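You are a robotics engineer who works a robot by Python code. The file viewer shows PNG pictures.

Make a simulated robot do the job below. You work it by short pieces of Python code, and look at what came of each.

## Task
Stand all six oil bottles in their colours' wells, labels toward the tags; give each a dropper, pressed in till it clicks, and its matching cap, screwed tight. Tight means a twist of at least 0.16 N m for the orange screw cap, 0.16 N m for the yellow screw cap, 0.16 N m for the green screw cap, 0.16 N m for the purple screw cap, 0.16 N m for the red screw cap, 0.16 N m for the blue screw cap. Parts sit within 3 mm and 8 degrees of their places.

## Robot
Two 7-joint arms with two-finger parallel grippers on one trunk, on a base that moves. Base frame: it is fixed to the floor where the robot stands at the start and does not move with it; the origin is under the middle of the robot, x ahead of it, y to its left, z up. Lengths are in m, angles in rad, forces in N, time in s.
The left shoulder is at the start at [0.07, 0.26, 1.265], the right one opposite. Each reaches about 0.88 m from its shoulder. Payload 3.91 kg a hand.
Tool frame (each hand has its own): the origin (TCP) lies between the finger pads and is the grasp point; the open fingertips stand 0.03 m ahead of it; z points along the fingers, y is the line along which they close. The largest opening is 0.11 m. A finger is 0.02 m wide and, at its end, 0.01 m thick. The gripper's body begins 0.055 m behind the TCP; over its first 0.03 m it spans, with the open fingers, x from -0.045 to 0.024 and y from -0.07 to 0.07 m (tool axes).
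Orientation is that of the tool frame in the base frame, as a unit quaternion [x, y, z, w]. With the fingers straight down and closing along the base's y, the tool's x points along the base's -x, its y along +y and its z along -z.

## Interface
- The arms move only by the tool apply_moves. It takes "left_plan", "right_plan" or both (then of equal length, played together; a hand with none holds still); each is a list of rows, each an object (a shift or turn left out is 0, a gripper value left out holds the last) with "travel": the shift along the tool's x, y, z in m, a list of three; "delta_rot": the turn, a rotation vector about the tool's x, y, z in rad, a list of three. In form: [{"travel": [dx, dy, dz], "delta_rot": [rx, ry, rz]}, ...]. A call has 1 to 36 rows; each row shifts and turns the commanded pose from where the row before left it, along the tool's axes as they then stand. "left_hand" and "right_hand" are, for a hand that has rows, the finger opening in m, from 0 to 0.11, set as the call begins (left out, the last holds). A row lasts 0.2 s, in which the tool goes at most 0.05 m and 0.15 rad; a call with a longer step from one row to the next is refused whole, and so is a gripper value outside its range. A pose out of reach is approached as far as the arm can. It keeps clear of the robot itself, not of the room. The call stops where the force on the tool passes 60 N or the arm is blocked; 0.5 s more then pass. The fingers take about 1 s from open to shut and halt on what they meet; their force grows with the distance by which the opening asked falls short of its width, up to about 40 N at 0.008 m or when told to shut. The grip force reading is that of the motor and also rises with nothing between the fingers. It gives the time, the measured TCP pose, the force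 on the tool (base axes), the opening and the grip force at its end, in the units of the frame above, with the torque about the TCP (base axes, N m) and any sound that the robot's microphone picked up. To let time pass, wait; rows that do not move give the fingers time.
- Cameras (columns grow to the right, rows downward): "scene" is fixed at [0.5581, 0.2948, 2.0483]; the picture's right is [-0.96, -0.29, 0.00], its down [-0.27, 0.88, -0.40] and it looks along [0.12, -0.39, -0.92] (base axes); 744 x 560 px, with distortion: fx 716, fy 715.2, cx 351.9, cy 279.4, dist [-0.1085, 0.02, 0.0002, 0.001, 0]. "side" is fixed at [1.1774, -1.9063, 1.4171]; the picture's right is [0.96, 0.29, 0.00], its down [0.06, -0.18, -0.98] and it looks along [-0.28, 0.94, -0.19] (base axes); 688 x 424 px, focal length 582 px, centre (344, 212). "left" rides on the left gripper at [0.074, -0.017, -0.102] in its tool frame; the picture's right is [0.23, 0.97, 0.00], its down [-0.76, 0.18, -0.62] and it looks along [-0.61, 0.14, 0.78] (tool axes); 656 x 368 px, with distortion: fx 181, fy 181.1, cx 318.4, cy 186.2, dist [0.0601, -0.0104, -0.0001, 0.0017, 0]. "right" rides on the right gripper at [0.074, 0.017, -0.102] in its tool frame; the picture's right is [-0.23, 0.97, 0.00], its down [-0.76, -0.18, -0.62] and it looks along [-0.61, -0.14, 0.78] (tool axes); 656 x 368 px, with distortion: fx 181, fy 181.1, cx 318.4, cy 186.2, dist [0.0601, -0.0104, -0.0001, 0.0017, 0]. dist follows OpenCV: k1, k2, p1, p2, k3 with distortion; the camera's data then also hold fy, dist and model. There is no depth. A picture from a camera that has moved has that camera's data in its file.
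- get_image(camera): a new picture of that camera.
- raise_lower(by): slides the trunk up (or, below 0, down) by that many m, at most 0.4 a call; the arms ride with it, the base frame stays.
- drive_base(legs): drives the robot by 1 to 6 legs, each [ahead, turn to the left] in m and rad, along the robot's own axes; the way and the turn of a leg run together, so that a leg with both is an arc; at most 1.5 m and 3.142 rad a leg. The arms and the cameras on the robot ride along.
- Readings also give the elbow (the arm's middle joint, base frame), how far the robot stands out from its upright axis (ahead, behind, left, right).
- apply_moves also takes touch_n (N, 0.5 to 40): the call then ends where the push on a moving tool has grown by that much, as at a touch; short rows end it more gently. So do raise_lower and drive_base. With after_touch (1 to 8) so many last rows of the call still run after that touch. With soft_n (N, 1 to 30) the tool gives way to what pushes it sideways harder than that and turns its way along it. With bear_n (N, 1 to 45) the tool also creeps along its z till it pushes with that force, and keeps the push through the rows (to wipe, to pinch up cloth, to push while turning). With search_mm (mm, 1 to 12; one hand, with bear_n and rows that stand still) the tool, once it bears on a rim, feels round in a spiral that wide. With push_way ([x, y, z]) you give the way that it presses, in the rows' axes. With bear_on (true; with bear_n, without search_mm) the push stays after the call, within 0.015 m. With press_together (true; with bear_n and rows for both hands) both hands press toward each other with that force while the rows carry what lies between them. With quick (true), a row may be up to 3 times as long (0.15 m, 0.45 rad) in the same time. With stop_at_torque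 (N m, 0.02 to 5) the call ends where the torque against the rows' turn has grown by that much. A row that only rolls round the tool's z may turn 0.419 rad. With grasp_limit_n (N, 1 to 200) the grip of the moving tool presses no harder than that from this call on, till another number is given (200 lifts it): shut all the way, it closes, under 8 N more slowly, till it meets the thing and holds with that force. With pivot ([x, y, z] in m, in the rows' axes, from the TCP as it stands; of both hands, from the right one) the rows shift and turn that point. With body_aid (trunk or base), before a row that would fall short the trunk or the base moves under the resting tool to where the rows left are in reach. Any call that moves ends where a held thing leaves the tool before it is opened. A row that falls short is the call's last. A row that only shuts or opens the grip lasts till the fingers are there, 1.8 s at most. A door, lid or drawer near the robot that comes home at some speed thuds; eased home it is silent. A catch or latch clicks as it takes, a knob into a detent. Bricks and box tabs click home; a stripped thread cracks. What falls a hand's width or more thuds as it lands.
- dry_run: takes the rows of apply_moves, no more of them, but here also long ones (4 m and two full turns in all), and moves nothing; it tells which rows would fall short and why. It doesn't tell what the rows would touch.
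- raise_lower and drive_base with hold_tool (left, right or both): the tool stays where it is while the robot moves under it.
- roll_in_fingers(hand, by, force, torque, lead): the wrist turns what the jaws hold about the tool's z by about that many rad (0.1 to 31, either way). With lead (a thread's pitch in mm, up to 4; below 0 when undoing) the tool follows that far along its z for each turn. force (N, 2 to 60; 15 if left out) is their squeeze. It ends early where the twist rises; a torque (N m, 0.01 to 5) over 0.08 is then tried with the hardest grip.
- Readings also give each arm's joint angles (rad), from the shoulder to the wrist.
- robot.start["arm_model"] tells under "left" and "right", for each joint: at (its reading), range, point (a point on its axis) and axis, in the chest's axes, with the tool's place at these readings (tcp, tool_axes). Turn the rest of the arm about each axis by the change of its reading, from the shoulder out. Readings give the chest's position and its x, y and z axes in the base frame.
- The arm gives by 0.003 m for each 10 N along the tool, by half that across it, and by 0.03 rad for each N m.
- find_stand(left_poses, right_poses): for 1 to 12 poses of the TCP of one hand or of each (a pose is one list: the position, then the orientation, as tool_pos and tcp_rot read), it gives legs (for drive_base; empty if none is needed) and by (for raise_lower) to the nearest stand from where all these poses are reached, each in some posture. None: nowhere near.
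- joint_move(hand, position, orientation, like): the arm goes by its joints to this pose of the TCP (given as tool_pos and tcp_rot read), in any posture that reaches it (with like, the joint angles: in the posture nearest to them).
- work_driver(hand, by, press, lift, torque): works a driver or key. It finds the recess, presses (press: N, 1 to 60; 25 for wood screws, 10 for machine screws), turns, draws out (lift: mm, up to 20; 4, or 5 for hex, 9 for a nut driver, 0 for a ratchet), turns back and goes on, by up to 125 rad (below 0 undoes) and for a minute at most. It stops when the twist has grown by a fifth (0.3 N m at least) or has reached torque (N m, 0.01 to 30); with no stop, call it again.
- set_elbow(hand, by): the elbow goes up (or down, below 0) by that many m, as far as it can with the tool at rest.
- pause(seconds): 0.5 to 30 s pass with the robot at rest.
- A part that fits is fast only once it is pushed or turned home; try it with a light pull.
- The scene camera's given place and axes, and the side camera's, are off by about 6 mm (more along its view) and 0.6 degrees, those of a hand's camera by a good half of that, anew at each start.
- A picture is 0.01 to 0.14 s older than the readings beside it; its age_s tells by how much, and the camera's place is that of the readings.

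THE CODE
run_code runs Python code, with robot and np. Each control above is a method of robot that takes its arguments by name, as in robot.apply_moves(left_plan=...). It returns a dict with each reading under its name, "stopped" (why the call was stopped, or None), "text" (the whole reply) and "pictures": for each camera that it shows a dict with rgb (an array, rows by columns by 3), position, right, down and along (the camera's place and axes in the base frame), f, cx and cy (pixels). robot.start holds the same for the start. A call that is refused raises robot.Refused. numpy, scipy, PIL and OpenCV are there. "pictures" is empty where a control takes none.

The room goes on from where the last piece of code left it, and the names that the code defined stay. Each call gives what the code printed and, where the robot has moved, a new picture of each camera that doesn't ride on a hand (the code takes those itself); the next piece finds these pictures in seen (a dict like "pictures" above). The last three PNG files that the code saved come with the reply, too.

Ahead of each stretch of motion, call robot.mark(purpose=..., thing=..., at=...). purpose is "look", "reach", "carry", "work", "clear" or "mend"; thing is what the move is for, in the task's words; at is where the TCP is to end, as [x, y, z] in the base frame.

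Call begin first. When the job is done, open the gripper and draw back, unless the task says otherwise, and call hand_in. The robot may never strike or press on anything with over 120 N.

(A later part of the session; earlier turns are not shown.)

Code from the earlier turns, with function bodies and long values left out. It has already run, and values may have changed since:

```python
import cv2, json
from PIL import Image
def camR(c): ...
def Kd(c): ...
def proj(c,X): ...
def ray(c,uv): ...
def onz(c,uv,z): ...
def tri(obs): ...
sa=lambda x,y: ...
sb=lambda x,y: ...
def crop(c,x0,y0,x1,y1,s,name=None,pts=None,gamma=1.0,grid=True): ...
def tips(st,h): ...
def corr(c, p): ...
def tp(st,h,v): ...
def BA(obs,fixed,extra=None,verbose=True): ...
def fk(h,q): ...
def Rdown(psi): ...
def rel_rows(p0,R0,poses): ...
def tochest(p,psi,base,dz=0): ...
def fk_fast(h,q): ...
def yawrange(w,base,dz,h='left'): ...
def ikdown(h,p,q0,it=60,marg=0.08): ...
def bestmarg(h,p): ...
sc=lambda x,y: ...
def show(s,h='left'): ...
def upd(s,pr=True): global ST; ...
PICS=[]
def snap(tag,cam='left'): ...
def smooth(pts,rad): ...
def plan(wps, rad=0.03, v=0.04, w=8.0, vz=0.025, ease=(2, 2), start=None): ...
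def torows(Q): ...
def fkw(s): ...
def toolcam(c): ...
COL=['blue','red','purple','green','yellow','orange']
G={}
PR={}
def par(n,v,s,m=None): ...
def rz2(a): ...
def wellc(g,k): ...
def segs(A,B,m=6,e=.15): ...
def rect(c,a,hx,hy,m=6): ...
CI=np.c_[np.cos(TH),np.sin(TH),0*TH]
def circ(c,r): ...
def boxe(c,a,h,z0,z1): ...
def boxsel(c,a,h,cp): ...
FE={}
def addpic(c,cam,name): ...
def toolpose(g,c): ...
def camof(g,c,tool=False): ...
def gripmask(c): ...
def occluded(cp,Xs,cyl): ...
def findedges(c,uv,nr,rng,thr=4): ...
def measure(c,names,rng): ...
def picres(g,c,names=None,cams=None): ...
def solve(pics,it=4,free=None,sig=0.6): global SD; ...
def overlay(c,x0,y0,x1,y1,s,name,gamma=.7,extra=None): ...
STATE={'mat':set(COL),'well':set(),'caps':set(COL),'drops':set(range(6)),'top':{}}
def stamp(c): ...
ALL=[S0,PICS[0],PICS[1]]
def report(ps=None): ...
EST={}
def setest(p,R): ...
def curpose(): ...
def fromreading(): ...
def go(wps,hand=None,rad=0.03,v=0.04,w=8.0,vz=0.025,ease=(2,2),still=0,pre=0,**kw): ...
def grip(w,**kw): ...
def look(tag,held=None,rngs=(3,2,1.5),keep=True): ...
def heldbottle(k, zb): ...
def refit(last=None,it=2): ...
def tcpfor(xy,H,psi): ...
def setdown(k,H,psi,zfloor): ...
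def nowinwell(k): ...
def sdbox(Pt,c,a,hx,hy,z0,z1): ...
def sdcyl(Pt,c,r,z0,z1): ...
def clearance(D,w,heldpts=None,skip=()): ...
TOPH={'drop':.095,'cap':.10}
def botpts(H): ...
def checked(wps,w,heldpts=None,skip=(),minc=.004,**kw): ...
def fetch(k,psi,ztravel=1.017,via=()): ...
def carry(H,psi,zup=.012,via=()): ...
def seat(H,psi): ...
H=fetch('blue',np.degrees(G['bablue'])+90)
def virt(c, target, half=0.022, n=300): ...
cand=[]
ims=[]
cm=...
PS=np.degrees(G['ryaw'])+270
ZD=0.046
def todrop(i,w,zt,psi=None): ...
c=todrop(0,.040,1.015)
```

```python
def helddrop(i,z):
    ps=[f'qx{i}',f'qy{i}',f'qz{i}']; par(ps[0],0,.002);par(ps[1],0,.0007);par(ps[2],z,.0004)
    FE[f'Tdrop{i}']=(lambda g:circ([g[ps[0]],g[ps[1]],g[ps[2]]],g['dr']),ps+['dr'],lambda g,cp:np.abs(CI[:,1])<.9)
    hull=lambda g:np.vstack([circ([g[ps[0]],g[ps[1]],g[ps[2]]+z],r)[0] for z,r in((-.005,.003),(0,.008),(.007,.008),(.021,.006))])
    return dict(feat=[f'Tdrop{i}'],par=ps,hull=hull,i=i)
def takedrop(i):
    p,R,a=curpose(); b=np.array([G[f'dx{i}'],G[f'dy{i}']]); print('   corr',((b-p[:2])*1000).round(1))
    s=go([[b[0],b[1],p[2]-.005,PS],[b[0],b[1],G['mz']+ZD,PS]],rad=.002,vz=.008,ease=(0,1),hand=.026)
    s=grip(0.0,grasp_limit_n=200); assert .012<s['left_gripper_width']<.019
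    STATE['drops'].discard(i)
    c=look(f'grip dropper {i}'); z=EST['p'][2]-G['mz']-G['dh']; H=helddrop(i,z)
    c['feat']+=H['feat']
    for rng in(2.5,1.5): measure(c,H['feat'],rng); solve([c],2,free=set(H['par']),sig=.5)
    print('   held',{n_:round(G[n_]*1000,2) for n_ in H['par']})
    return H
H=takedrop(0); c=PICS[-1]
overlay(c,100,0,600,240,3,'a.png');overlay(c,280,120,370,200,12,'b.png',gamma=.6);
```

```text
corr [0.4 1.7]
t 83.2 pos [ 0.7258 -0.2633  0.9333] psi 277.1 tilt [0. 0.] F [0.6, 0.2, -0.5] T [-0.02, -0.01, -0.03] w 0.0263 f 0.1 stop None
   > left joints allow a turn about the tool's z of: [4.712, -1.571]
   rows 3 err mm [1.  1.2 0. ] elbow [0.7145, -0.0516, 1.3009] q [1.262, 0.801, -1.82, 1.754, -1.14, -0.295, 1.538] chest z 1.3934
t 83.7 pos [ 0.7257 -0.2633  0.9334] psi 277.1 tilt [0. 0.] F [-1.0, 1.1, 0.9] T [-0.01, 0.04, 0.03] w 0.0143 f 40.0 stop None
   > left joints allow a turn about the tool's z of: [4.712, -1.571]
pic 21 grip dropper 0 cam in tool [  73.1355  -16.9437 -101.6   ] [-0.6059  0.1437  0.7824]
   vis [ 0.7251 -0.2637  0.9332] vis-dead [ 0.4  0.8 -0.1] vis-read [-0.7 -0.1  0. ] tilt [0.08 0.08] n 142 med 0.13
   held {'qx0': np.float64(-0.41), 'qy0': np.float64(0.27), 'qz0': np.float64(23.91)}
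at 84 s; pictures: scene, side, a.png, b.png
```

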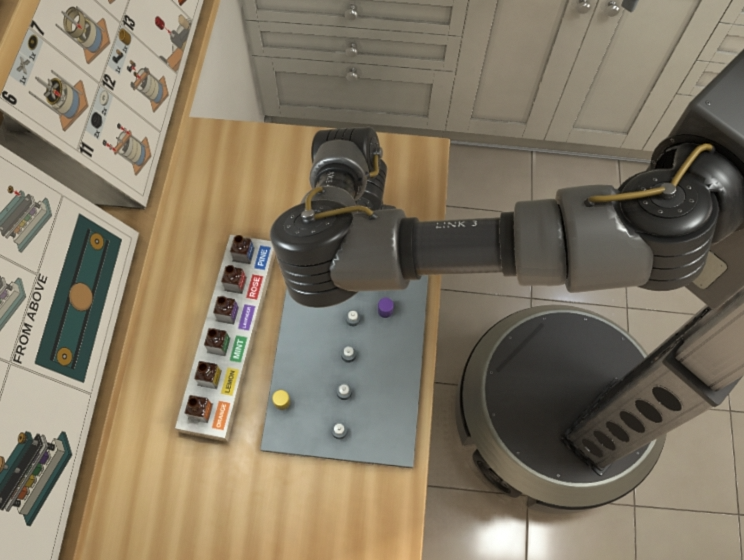

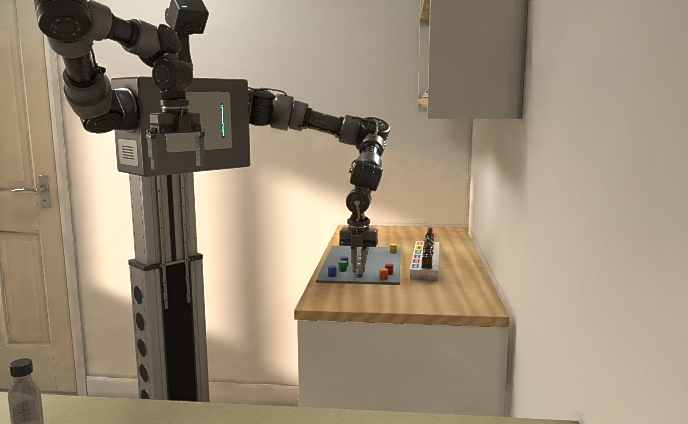

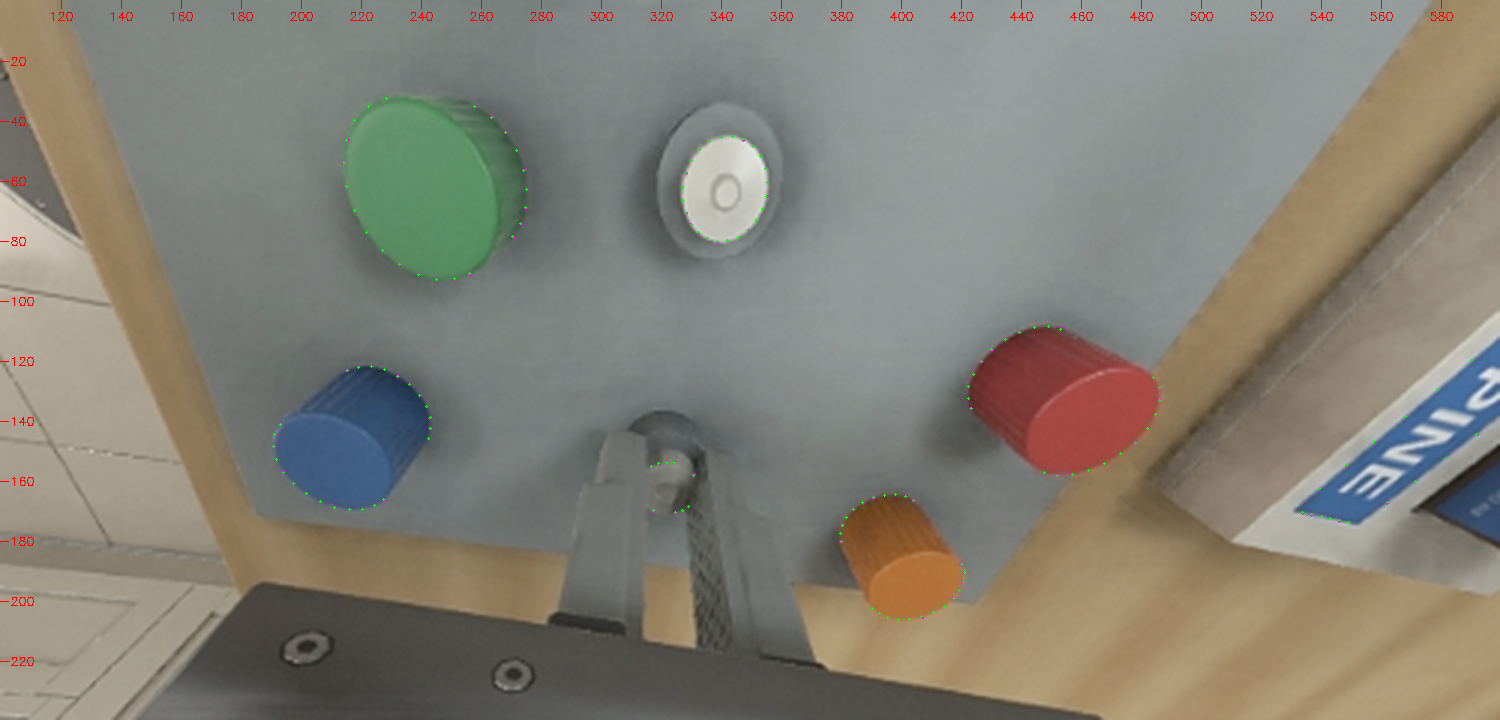

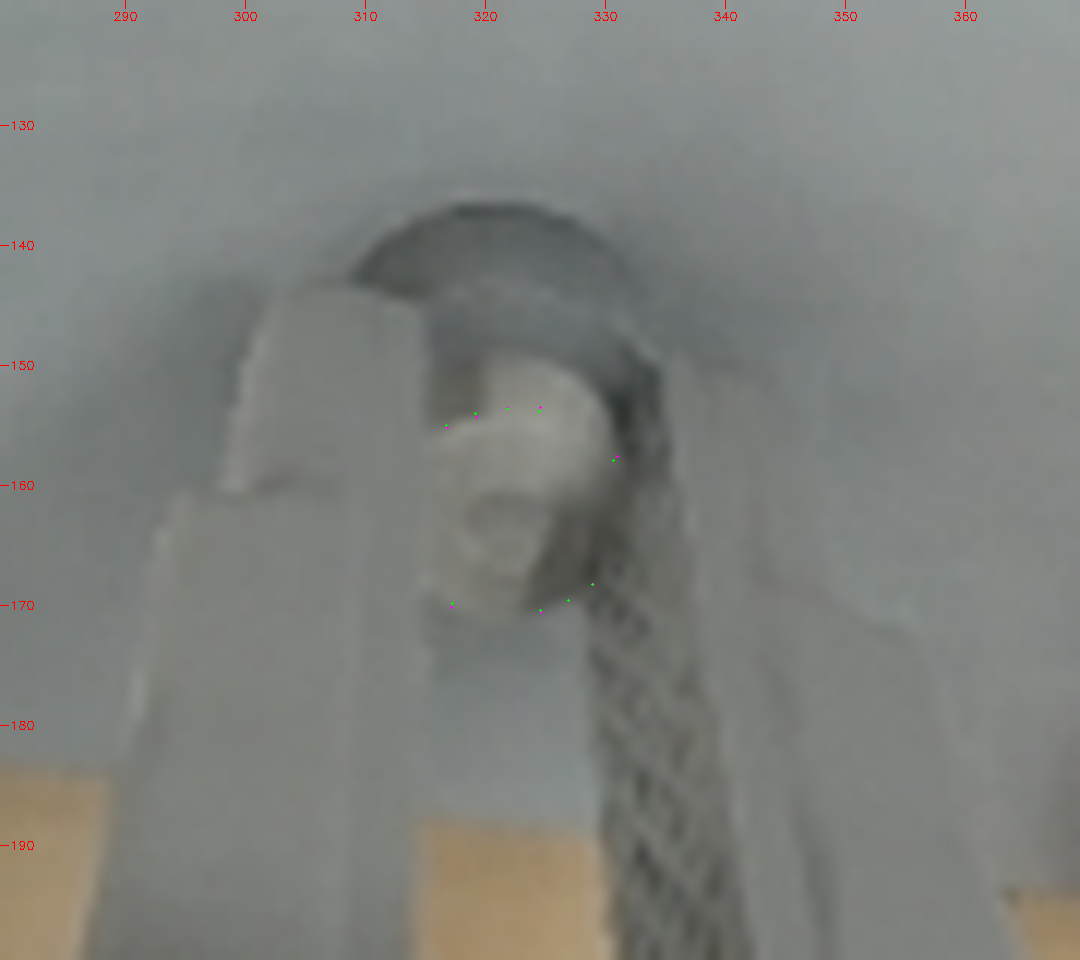

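```python
def neckz(): return G['rz']-G['wd']+G['nh']
def neckxy(k): return np.array([G['wx'+k],G['wy'+k]])
def droppts(H): return np.vstack([circ([0,0,G[H['par'][2]]+z],r)[0][::3] for z,r in((0,.008),(.007,.008),(.022,.006))])
def carrydrop(H,k,gap=.020):
    p,R,a=curpose(); t=tcpfor(neckxy(k),H,PS); zh=neckz()+G[H['par'][2]]+.007+gap
    robot.mark(purpose='carry',thing='dropper for the %s oil bottle'%k,at=[t[0],t[1],zh-gap])
    u=(t-p[:2])/np.linalg.norm(t-p[:2]); m=t-u*.06
    s=checked([[p[0],p[1],p[2]+.045,a],[m[0],m[1],zh+.003,PS],[t[0],t[1],zh,PS]],.016,droppts(H),skip=[f"drop{H['i']}"],rad=[.022,.03],ease=(2,2),minc=.003)
    assert not s['stopped']
    return look('dropper over '+k,H)
print(neckz(),[(k,((neckxy(k)-wellc(G,k)[:2])*1000).round(1),round(SD['wx'+k]*1000,2),round(SD['wy'+k]*1000,2)) for k in COL])
c=carrydrop(H,'blue')
cm=camof(G,c)
overlay(c,100,0,600,240,3,'a.png');overlay(c,280,110,370,190,12,'b.png',gamma=.6,extra=proj(cm,circ(np.r_[neckxy('blue'),neckz()],G['nri'])[0]));
sd_=robot.get_image(camera='side')['pictures']['side']; crop(sd_,370,90,480,270,6,'c.png',gamma=.6);
```

```text
Traceback (most recent call last):
  File "code26", line 12, in <module>
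    print(neckz(),[(k,((neckxy(k)-wellc(G,k)[:2])*1000).round(1),round(SD['wx'+k]*1000,2),round(SD['wy'+k]*1000,2)) for k in COL])
                                                                       ~~^^^^^^^^
KeyError: 'wxblue'
at 84 s; pictures: none, as the robot has not moved
```

```python
for k in COL:
    c=[c for c in PICS if c['tag']==k+' seated'][0]; p,R=toolpose(G,c); q=p+R@[G['hx'+k],G['hy'+k],G['hz'+k]]
    print(k,'at release',((q-wellc(G,k))[:2]*1000).round(1),'fit',((neckxy(k)-wellc(G,k)[:2])*1000).round(1))
    PR['wx'+k]=(q[0],.0008);PR['wy'+k]=(q[1],.0008); G['wx'+k],G['wy'+k]=q[:2]
S1=dict(robot.get_image(camera='scene')['pictures']['scene']); addpic(S1,'scene','S1'); stamp(S1)
m=np.zeros((560,744),np.uint8); m[:308,266:]=1; S1['mask']=m
for rng in(2,1.5): measure(S1,S1['feat'],rng)
ALL.insert(1,S1); refit(it=2); report('rz mz nh nri wd dh'.split())
print(neckz(),[(k,((neckxy(k)-wellc(G,k)[:2])*1000).round(1),round(SD['wx'+k]*1000,2),round(SD['wy'+k]*1000,2)) for k in COL])
c=carrydrop(H,'blue')
cm=camof(G,c)
overlay(c,100,0,600,240,3,'a.png');overlay(c,280,110,370,190,12,'b.png',gamma=.6,extra=proj(cm,circ(np.r_[neckxy('blue'),neckz()],G['nri'])[0]));
sd_=robot.get_image(camera='side')['pictures']['side']; crop(sd_,370,90,480,270,6,'c.png',gamma=.6);
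```

```text
blue at release [ 0.3 -0. ] fit [-0.  0.]
red at release [ 1. -0.] fit [ 0.8 -0.2]
purple at release [-0.2  0. ] fit [ 0.1 -0. ]
green at release [-0.4 -0.3] fit [-0.1  0. ]
yellow at release [0.1 0.1] fit [-0.  -0.3]
orange at release [ 0.7 -0.4] fit [ 0.  -0.1]
scene [-0.64  0.55  0.39] [-0.645  -2.2122 -4.0557] sd [2.3156 2.244  1.2277]
side [-0.09 -0.03 -0.26] [-2.7892  2.1912 -0.7523] sd [4.1654 4.1483 3.7567]
left [ 0.05 -0.35 -0.08] [-4.0171  0.1566 -0.2532] sd [0.1533 0.3076 0.4003]
{'rz': (np.float64(0.9126), 0.49), 'mz': (np.float64(0.8873), 0.48), 'nh': (np.float64(0.0827), 0.21), 'nri': (np.float64(0.0063), 0.04), 'wd': (np.float64(0.0242), 0.44), 'dh': (np.float64(0.0219), 0.12)}
0.9711336743523575 [('blue', array([ 0.4, -0.5]), np.float64(0.46), np.float64(0.5)), ('red', array([ 0.8, -0.2]), np.float64(0.24), np.float64(0.22)), ('purple', array([-0.1, -0.7]), np.float64(0.47), np.float64(0.47)), ('green', array([-0.3, -0.6]), np.float64(0.48), np.float64(0.47)), ('yellow', array([-0. , -0.3]), np.float64(0.26), np.float64(0.22)), ('orange', array([ 0.5, -0.5]), np.float64(0.49), np.float64(0.42))]
   clear [('wblue', np.float64(4.8)), ('caporange', np.float64(35.7)), ('capred', np.float64(38.9)), ('capgreen', np.float64(41.2))]
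t 86.1 pos [ 0.9206 -0.1855  1.0239] psi 277.1 tilt [0. 0.] F [-0.1, -0.9, 0.0] T [0.02, -0.01, -0.01] w 0.0143 f 40.5 stop None
   > left joints allow a turn about the tool's z of: [4.189, -2.269]
   rows 10 err mm [0.1 0.6 1.9] elbow [0.7272, -0.071, 1.3599] q [1.473, 0.771, -1.834, 1.0, -1.253, 0.115, 0.878] chest z 1.3955
pic 22 dropper over blue cam in tool [  72.7754  -17.2905 -100.9   ] [-0.6062  0.1428  0.7823]
   vis [ 0.9207 -0.1862  1.0237] vis-dead [ 0.2 -0.1  1.7] vis-read [ 0.2 -0.1  0.4] tilt [0.05 0.06] n 237 med 0.16
   held {'qx0': np.float64(-0.73), 'qy0': np.float64(0.03), 'qz0': np.float64(23.94)}
at 86 s; pictures: scene, side, a.png, b.png, c.png
```

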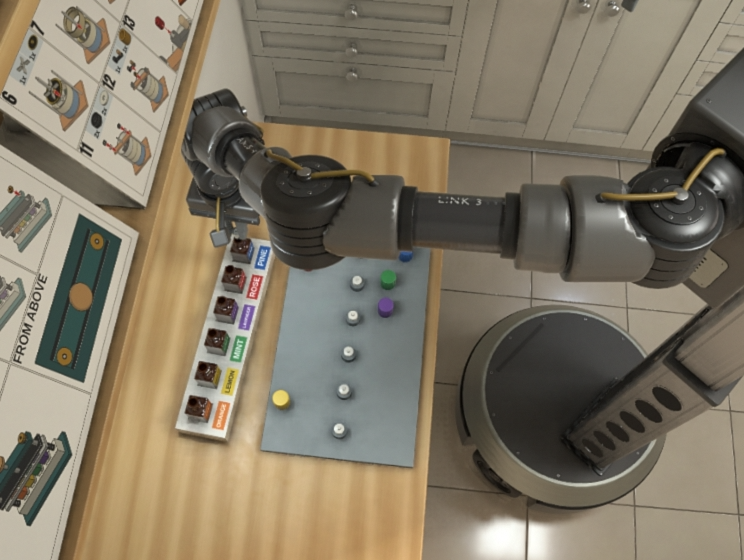

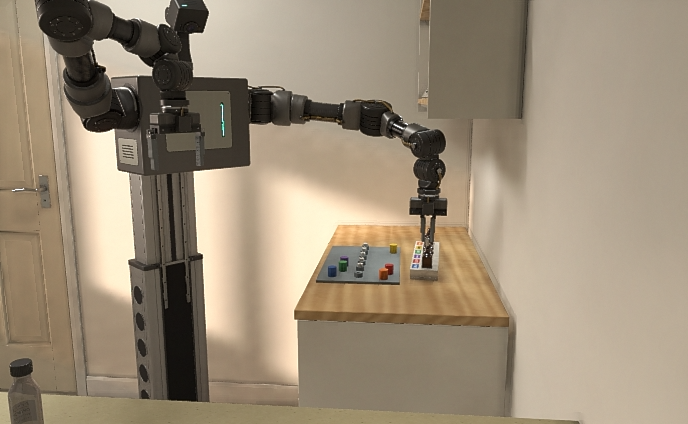

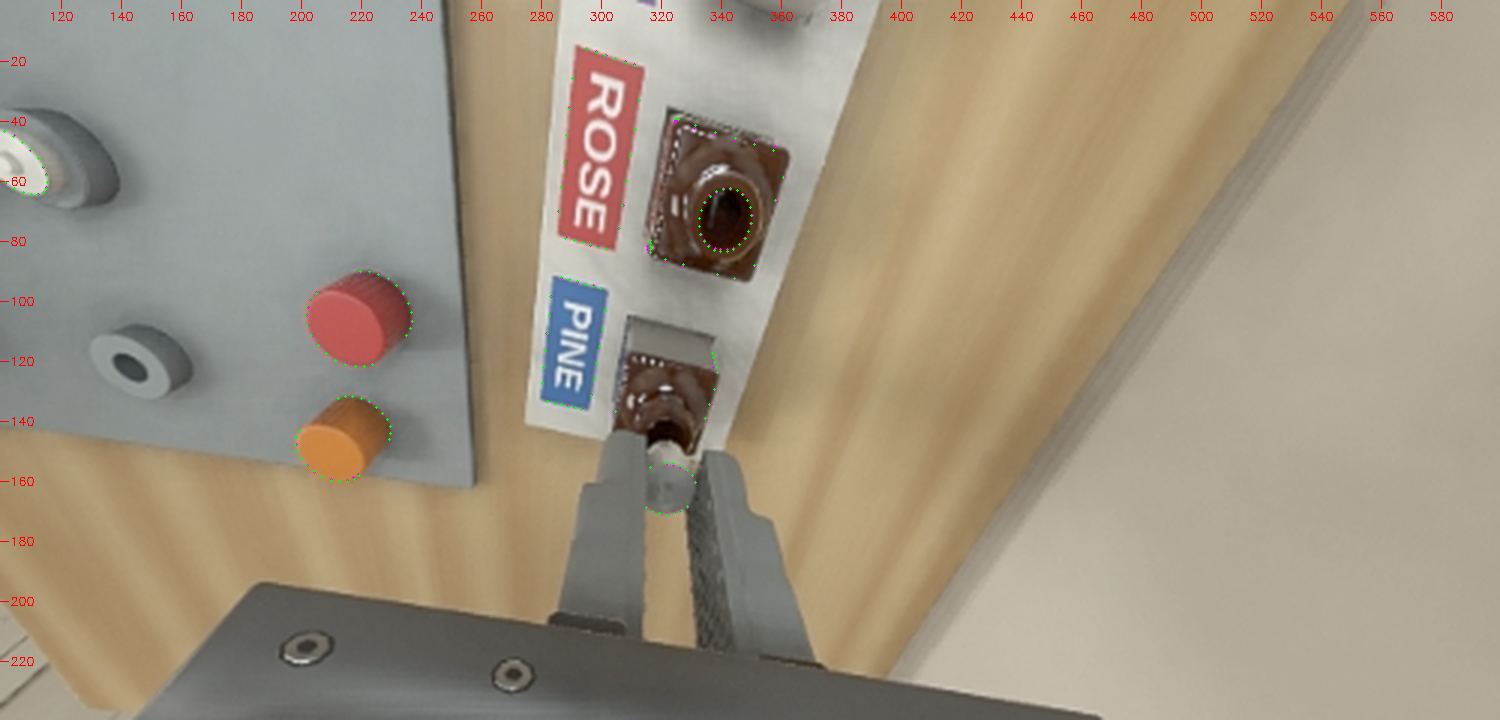

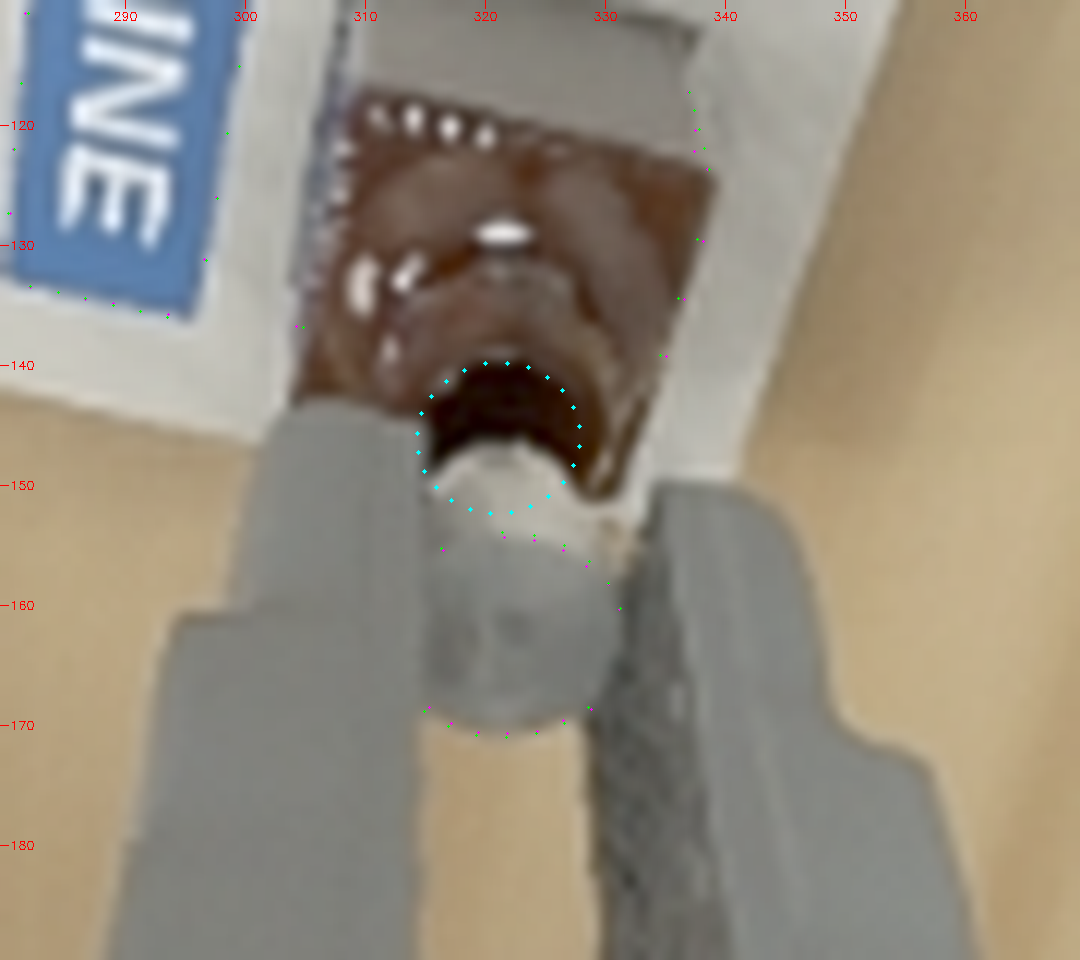

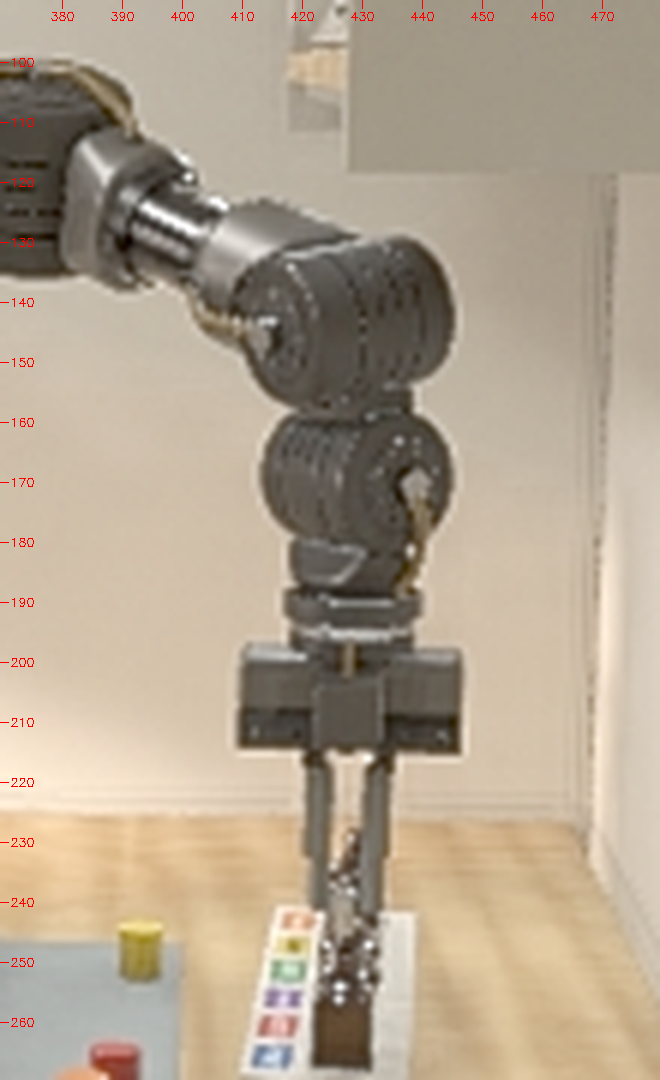

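```python
def flangegap(H): return EST['p'][2]-G[H['par'][2]]-.007-neckz()
def lowerdrop(H,k,touch=4,over=.002):
    t=tcpfor(neckxy(k),H,PS); p,R,a=curpose(); z0=neckz()+G[H['par'][2]]+.007; print('   corr',((t-p[:2])*1000).round(1))
    return go([[t[0],t[1],z0+.015,PS],[t[0],t[1],z0-over,PS]],rad=.001,v=.005,vz=.004,ease=(0,1),touch_n=touch)
refit(it=1)
s=lowerdrop(H,'blue')
c=look('dropper touches blue',H); print('gap mm %.1f'%(flangegap(H)*1000), 'off',((EST['p'][:2]-tcpfor(neckxy('blue'),H,PS))*1000).round(1))
overlay(c,280,110,370,190,12,'b.png',gamma=.6);
```

```text
corr [-0.1  0.3]
t 88.0 pos [ 0.9199 -0.1852  1.0025] psi 277.1 tilt [-0.08 -0.09] F [-0.7, 0.3, 0.2] T [-0.02, 0.01, -0.02] w 0.0143 f 40.0 stop stopped in row 7 (left hand): the force on the tool changed by as much as was asked; the commanded pose now lies on the row's line, as far along as the tool got
   > left joints allow a turn about the tool's z of: [4.189, -2.269]
   > heard: snap
   > stopped in row 7 (left hand): the force on the tool changed by as much as was asked; the commanded pose now lies on the row's line, as far along as the tool got
   rows 7 err mm [-0.7  0.7  2.4] elbow [0.7258, -0.0757, 1.3492] q [1.431, 0.756, -1.833, 0.965, -1.216, 0.115, 0.866] chest z 1.3954
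pic 23 dropper touches blue cam in tool [  72.576   -16.6528 -102.2713] [-0.6064  0.1442  0.782 ]
   vis [ 0.9205 -0.1854  1.0025] vis-dead [ 0.6 -0.2  0. ] vis-read [ 0.2  0.4 -0.1] tilt [0.04 0.  ] n 215 med 0.11
   held {'qx0': np.float64(-0.57), 'qy0': np.float64(0.13), 'qz0': np.float64(23.93)}
gap mm 0.5 off [-0.1  0.6]
at 88 s; pictures: scene, side, b.png
```

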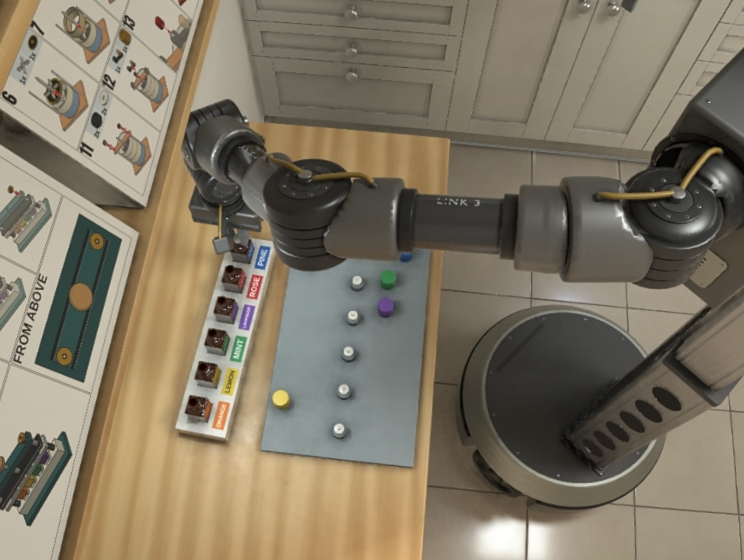

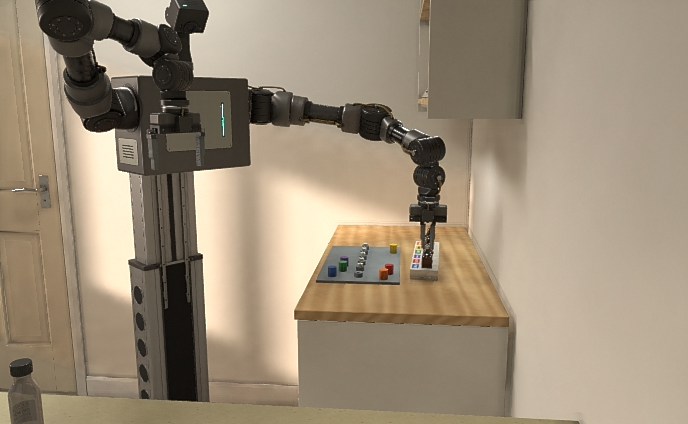

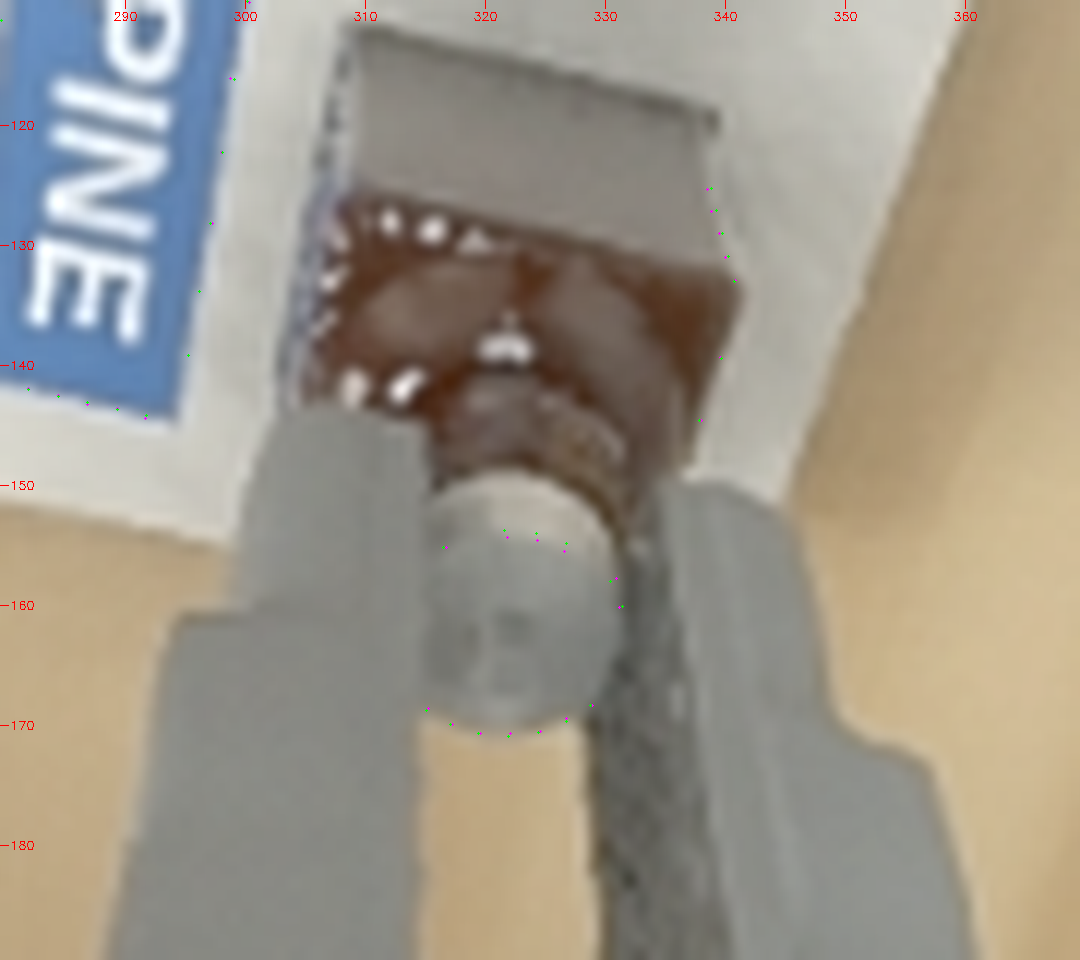

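```python
p,R,a=curpose()
robot.mark(purpose='work',thing='dropper of the blue oil bottle',at=[p[0],p[1],p[2]-.001])
s=upd(robot.apply_moves(left_plan=[{'travel':[0,0,.002]}]*3,touch_n=12)); fromreading()
c=look('dropper home blue',H); print('gap mm %.1f'%(flangegap(H)*1000))
def dropdone(k):
    STATE['top'][k]='drop'
    FE['wdrop'+k]=(lambda g,k=k:circ([g['wx'+k],g['wy'+k],g['rz']-g['wd']+g['nh']+g['dt'+k]],g['dr']),['wx'+k,'wy'+k,'rz','wd','nh','dt'+k,'dr'],None)
    par('dt'+k,.007,.0015)
_stamp=stamp
def stamp(c):
    _stamp(c)
    for k,v in STATE['top'].items():
        if v=='drop': c['feat'].append('wdrop'+k); c['cyl'][k]=[c['cyl'][k][0],(G['wx'+k],G['wy'+k],.011,.946,.9775)]
        if v=='cap' and 'wcap'+k in FE: c['feat'].append('wcap'+k)
assert flangegap(H)<.0012
dropdone('blue')
TOPH['drop']=.0895
def todrop(i,w,zt,psi=None,skip=()):
    psi=PS if psi is None else psi
    p,R,a=curpose(); b=np.array([G[f'dx{i}'],G[f'dy{i}']]); u=(b-p[:2])/np.linalg.norm(b-p[:2]); m=p[:2]+u*.06
    robot.mark(purpose='reach',thing='dropper',at=[b[0],b[1],G['mz']+ZD])
    s=checked([[p[0],p[1],zt,a],[m[0],m[1],zt,psi],[b[0],b[1],G['mz']+ZD+.04,psi],[b[0],b[1],G['mz']+ZD+.014,psi]],w,rad=[.010,.03,.02],hand=w,pre=1,ease=(1,2),minc=.003,skip=skip)
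    assert not s['stopped']
    return look(f'over dropper {i}')
c=todrop(1,.028,1.024)
H=takedrop(1)
c=carrydrop(H,'red',gap=.017); cm=camof(G,c)
overlay(c,100,0,600,240,3,'a.png');overlay(c,280,110,370,200,10,'b.png',gamma=.6,extra=proj(cm,circ(np.r_[neckxy('red'),neckz()],G['nri'])[0]));
```

```text
t 88.9 pos [ 0.9194 -0.1855  1.0025] psi 276.8 tilt [ 0.25 -0.07] F [0.9, 1.9, 9.8] T [0.05, -0.05, 0.02] w 0.0143 f 40.3 stop None
   > left joints allow a turn about the tool's z of: [4.189, -2.269]
pic 24 dropper home blue cam in tool [  73.738   -16.3319 -102.1915] [-0.6072  0.1397  0.7822]
   vis [ 0.92   -0.1858  1.0024] vis-dead [ 0.6 -0.3 -0.1] vis-read [ 0.4 -0.2 -0.2] tilt [ 0.19 -0.06] n 216 med 0.12
   held {'qx0': np.float64(-0.57), 'qy0': np.float64(0.15), 'qz0': np.float64(23.93)}
gap mm 0.4
   clear [('wblue', np.float64(3.8)), ('drop1', np.float64(6.8)), ('capgreen', np.float64(15.9)), ('cappurple', np.float64(31.5))]
t 92.7 pos [ 0.7116 -0.1994  0.9417] psi 276.8 tilt [-0.31 -0.18] F [-0.9, 0.1, -0.3] T [0.01, 0.01, 0.04] w 0.0281 f 0.0 stop None
   > left joints allow a turn about the tool's z of: [4.538, -1.571]
   rows 10 err mm [-0.7  0.2 -5.6] elbow [0.6902, 0.0133, 1.309] q [1.223, 0.983, -1.778, 1.881, -1.143, -0.326, 1.466] chest z 1.3923
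pic 25 over dropper 1 cam in tool [  72.959   -17.4319 -102.0821] [-0.6061  0.1415  0.7827]
   vis [ 0.7106 -0.1998  0.942 ] vis-dead [-1.7 -0.2 -5.3] vis-read [-0.8  0.1  0.3] tilt [-0.33 -0.1 ] n 208 med 0.18
   corr [1.7 0.2]
t 93.6 pos [ 0.7122 -0.2006  0.9338] psi 276.8 tilt [0. 0.] F [0.2, 0.5, -0.2] T [0.01, 0.0, -0.01] w 0.0263 f 0.1 stop None
   > left joints allow a turn about the tool's z of: [4.538, -1.571]
   rows 2 err mm [-0.1 -1.   0.5] elbow [0.6902, 0.0116, 1.3019] q [1.206, 0.972, -1.78, 1.855, -1.126, -0.333, 1.447] chest z 1.3923
t 94.4 pos [ 0.7123 -0.2006  0.9337] psi 276.8 tilt [0. 0.] F [-0.1, 0.5, 0.3] T [0.01, 0.05, 0.0] w 0.0148 f 39.6 stop None
   > left joints allow a turn about the tool's z of: [4.538, -1.571]
pic 26 grip dropper 1 cam in tool [  75.2906  -15.6841 -101.9   ] [-0.6067  0.1406  0.7824]
   vis [ 0.7132 -0.2001  0.9335] vis-dead [ 0.8 -0.6  0.2] vis-read [ 0.4 -0.3 -0.1] tilt [-0.12  0.02] n 189 med 0.17
   held {'qx1': np.float64(0.73), 'qy1': np.float64(0.08), 'qz1': np.float64(24.31)}
   clear [('wred', np.float64(1.8)), ('capgreen', np.float64(18.4)), ('cappurple', np.float64(33.0)), ('wblue', np.float64(35.4))]
Traceback (most recent call last):
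  File "code29", line 28, in <module>
    c=carrydrop(H,'red',gap=.017); cm=camof(G,c)
  File "code26", line 9, in carrydrop
    s=checked([[p[0],p[1],p[2]+.045,a],[m[0],m[1],zh+.003,PS],[t[0],t[1],zh,PS]],.016,droppts(H),skip=[f"drop{H['i']}"],rad=[.022,.03],ease=(2,2),minc=.003)
  File "code18", line 33, in checked
    assert clearance(D,w,heldpts,skip)>minc
           ^^^^^^^^^^^^^^^^^^^^^^^^^^^^^^^^
AssertionError
at 94 s; pictures: scene, side
```

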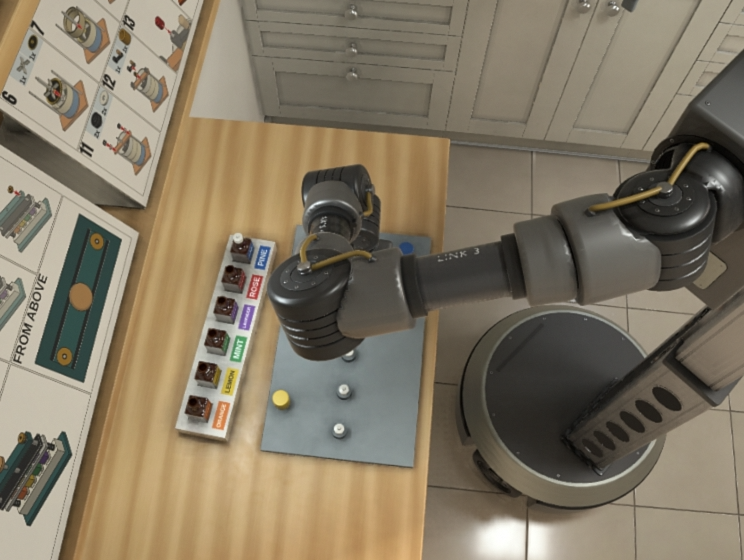

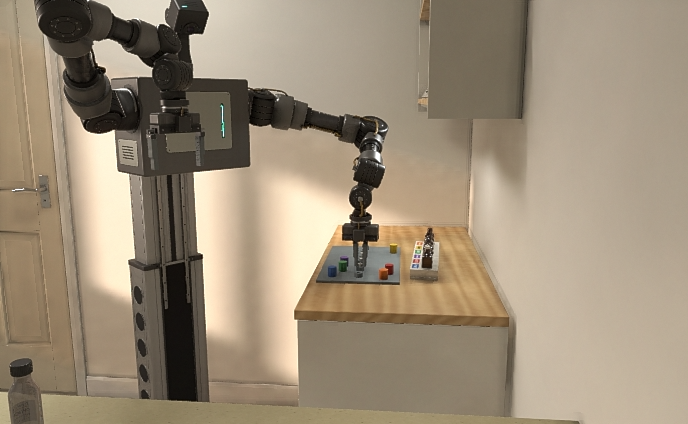

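```python
c=carrydrop(H,'red',gap=.019); cm=camof(G,c)
overlay(c,100,0,600,240,3,'a.png');overlay(c,280,110,370,200,10,'b.png',gamma=.6,extra=proj(cm,circ(np.r_[neckxy('red'),neckz()],G['nri'])[0]));
S2=robot.get_image(camera='scene')['pictures']['scene']; crop(S2,215,215,285,285,10,'c.png',gamma=.8);
```

```text
clear [('wred', np.float64(3.8)), ('capgreen', np.float64(18.4)), ('cappurple', np.float64(33.0)), ('wblue', np.float64(36.2))]
t 97.0 pos [ 0.9148 -0.1258  1.0214] psi 276.8 tilt [0.31 0.18] F [-0.8, 0.4, -0.2] T [0.0, -0.01, 0.05] w 0.0148 f 39.8 stop None
   > left joints allow a turn about the tool's z of: [4.014, -2.269]
   rows 10 err mm [ 0.6  3.5 -0. ] elbow [0.7126, -0.0229, 1.3569] q [1.442, 0.902, -1.768, 1.058, -1.267, 0.07, 0.792] chest z 1.3949
pic 27 dropper over red cam in tool [  73.4231  -17.5575 -102.4215] [-0.6089  0.1435  0.7801]
   vis [ 0.9146 -0.1271  1.0224] vis-dead [0.4 2.3 1. ] vis-read [ 0.  -0.9  0.7] tilt [0.39 0.11] n 264 med 0.13
   held {'qx1': np.float64(0.51), 'qy1': np.float64(0.09), 'qz1': np.float64(24.31)}
at 97 s; pictures: scene, side, a.png, b.png, c.png
```

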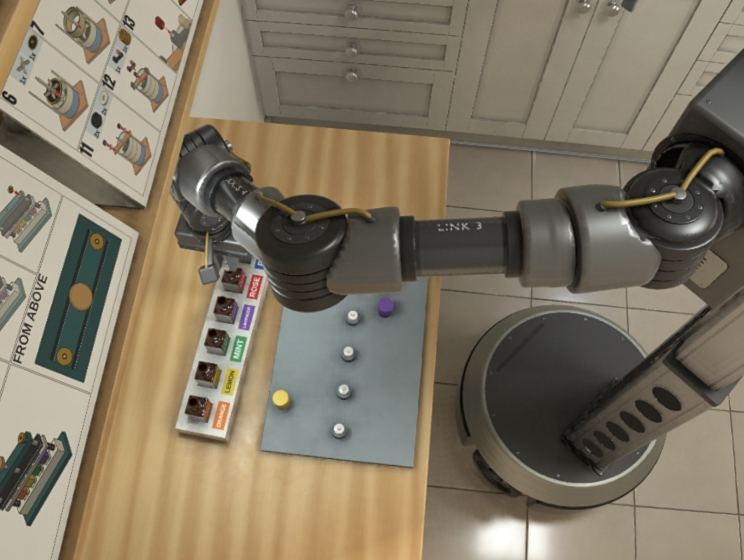

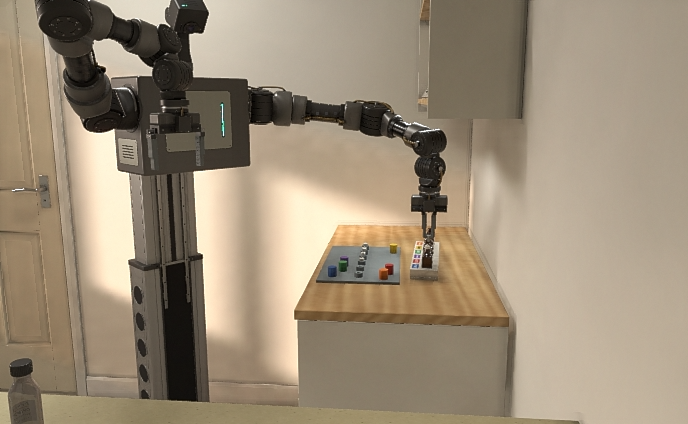

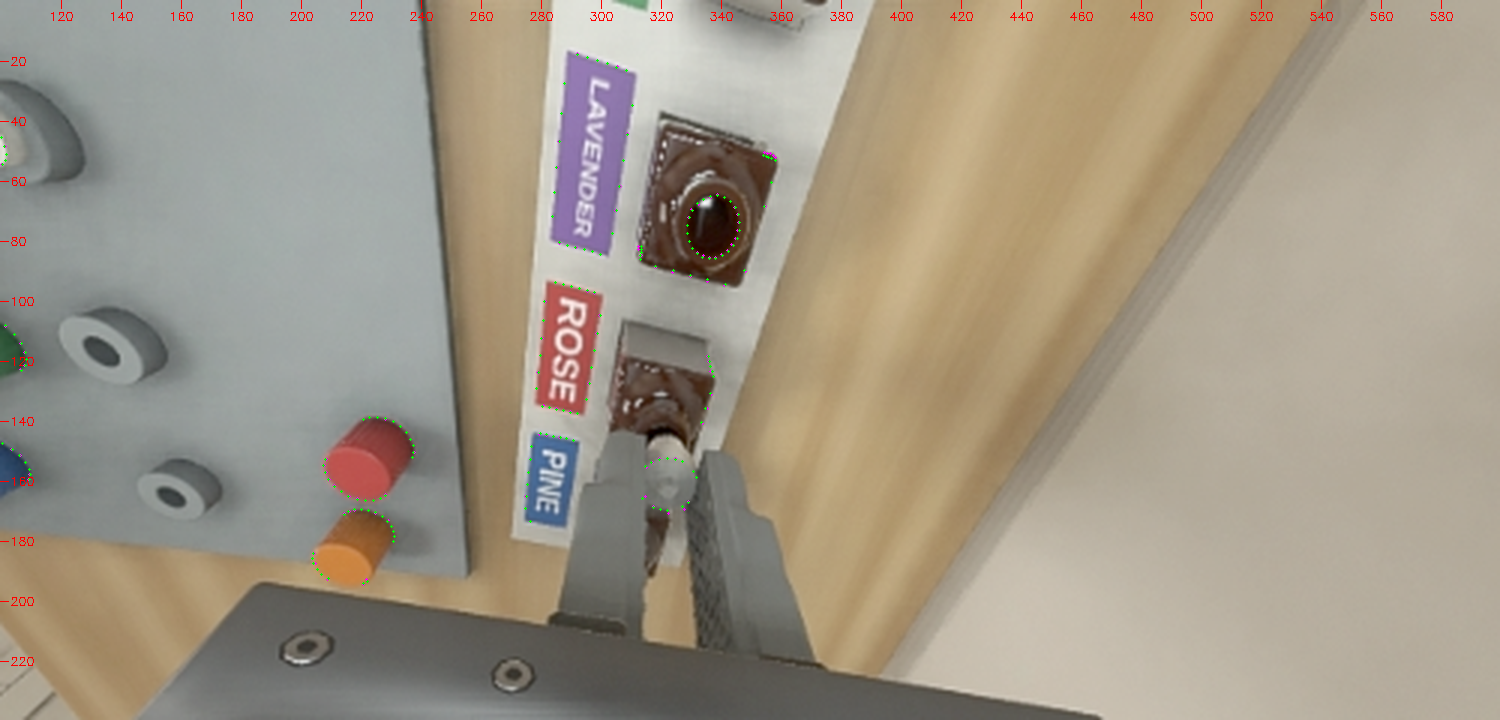

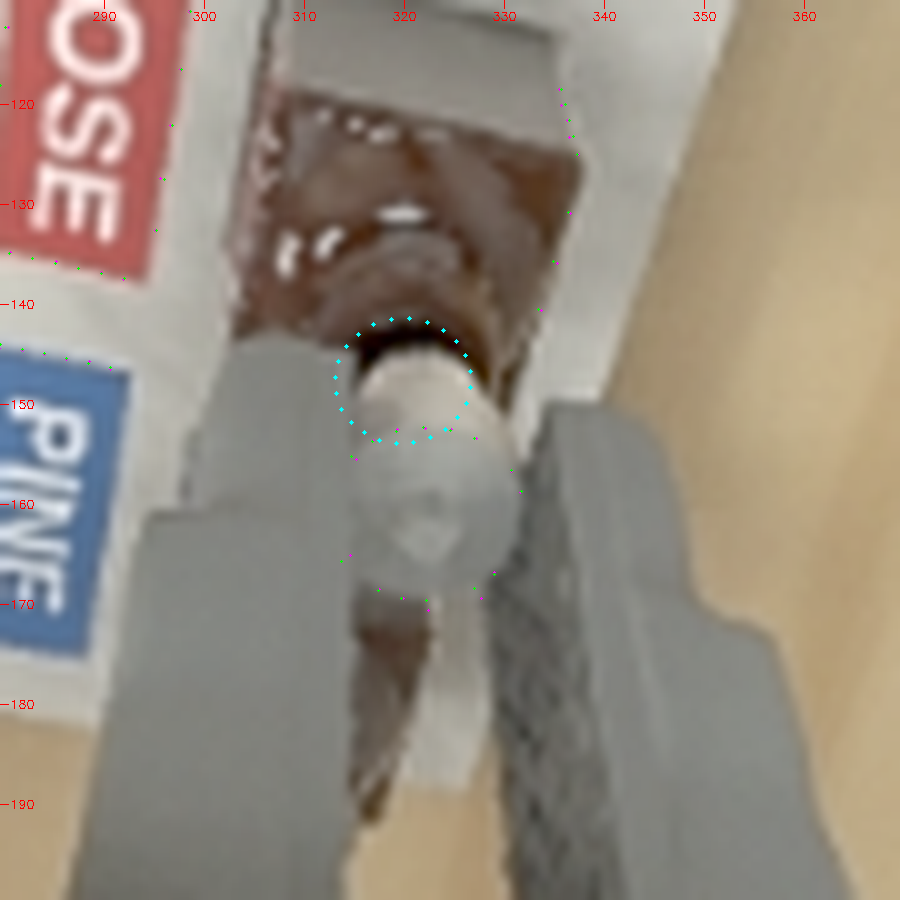

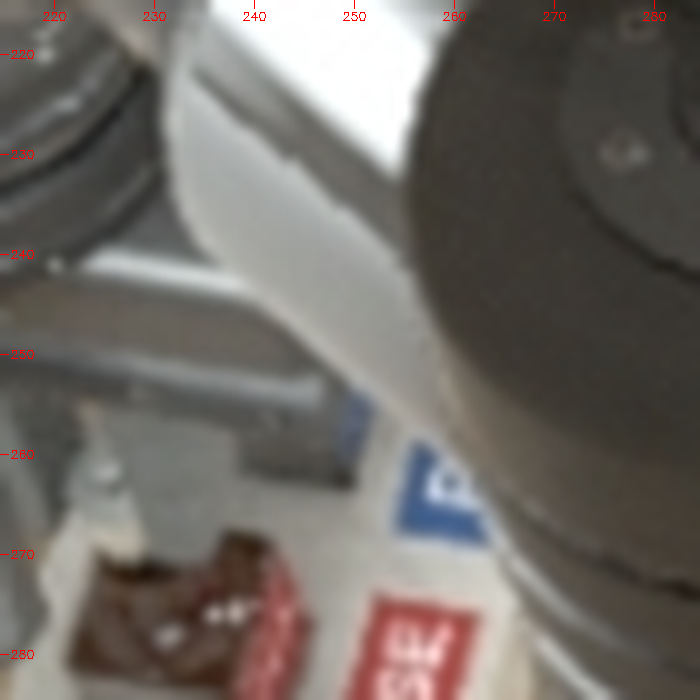

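```python
def pressdrop(H,k,over=.005,touch=9):
    refit(it=1)
    t=tcpfor(neckxy(k),H,PS); p,R,a=curpose(); z0=neckz()+G[H['par'][2]]+.0072; print('   corr',((t-p[:2])*1000).round(1))
    robot.mark(purpose='work',thing='dropper into the %s oil bottle'%k,at=[t[0],t[1],z0])
    Q=np.array([[t[0],t[1],z0+z,PS] for z in(.016,.012,.008,.004,.001,-.002,-over,-over,0)])
    s=upd(robot.apply_moves(left_plan=torows(Q),touch_n=touch)); fromreading()
    c=look('dropper home '+k,H); print('   gap mm %.1f'%(flangegap(H)*1000),'off',((EST['p'][:2]-tcpfor(neckxy(k),H,PS))*1000).round(1))
    return s,c
s,c=pressdrop(H,'red')
overlay(c,280,110,370,200,10,'b.png',gamma=.6);
```

```text
corr [-0.4 -2.1]
t 99.3 pos [ 0.9135 -0.1295  1.0032] psi 277.4 tilt [0.4  0.11] F [-0.1, -0.7, 2.0] T [0.03, -0.02, 0.0] w 0.0148 f 39.8 stop stopped in row 9 (left hand): the force on the tool changed by as much as was asked; the commanded pose now lies on the row's line, as far along as the tool got
   > left joints allow a turn about the tool's z of: [4.014, -2.269]
   > heard: snap
   > stopped in row 9 (left hand): the force on the tool changed by as much as was asked; the commanded pose now lies on the row's line, as far along as the tool got
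pic 28 dropper home red cam in tool [  73.4126  -15.699  -100.6446] [-0.6073  0.1418  0.7818]
   vis [ 0.9142 -0.1295  1.0031] vis-dead [ 0.7 -0.  -0.1] vis-read [0.  0.2 0.6] tilt [0.38 0.1 ] n 231 med 0.13
   held {'qx1': np.float64(0.6), 'qy1': np.float64(0.14), 'qz1': np.float64(24.31)}
   gap mm 0.6 off [ 0.1 -0.4]
at 99 s; pictures: scene, side, b.png
```

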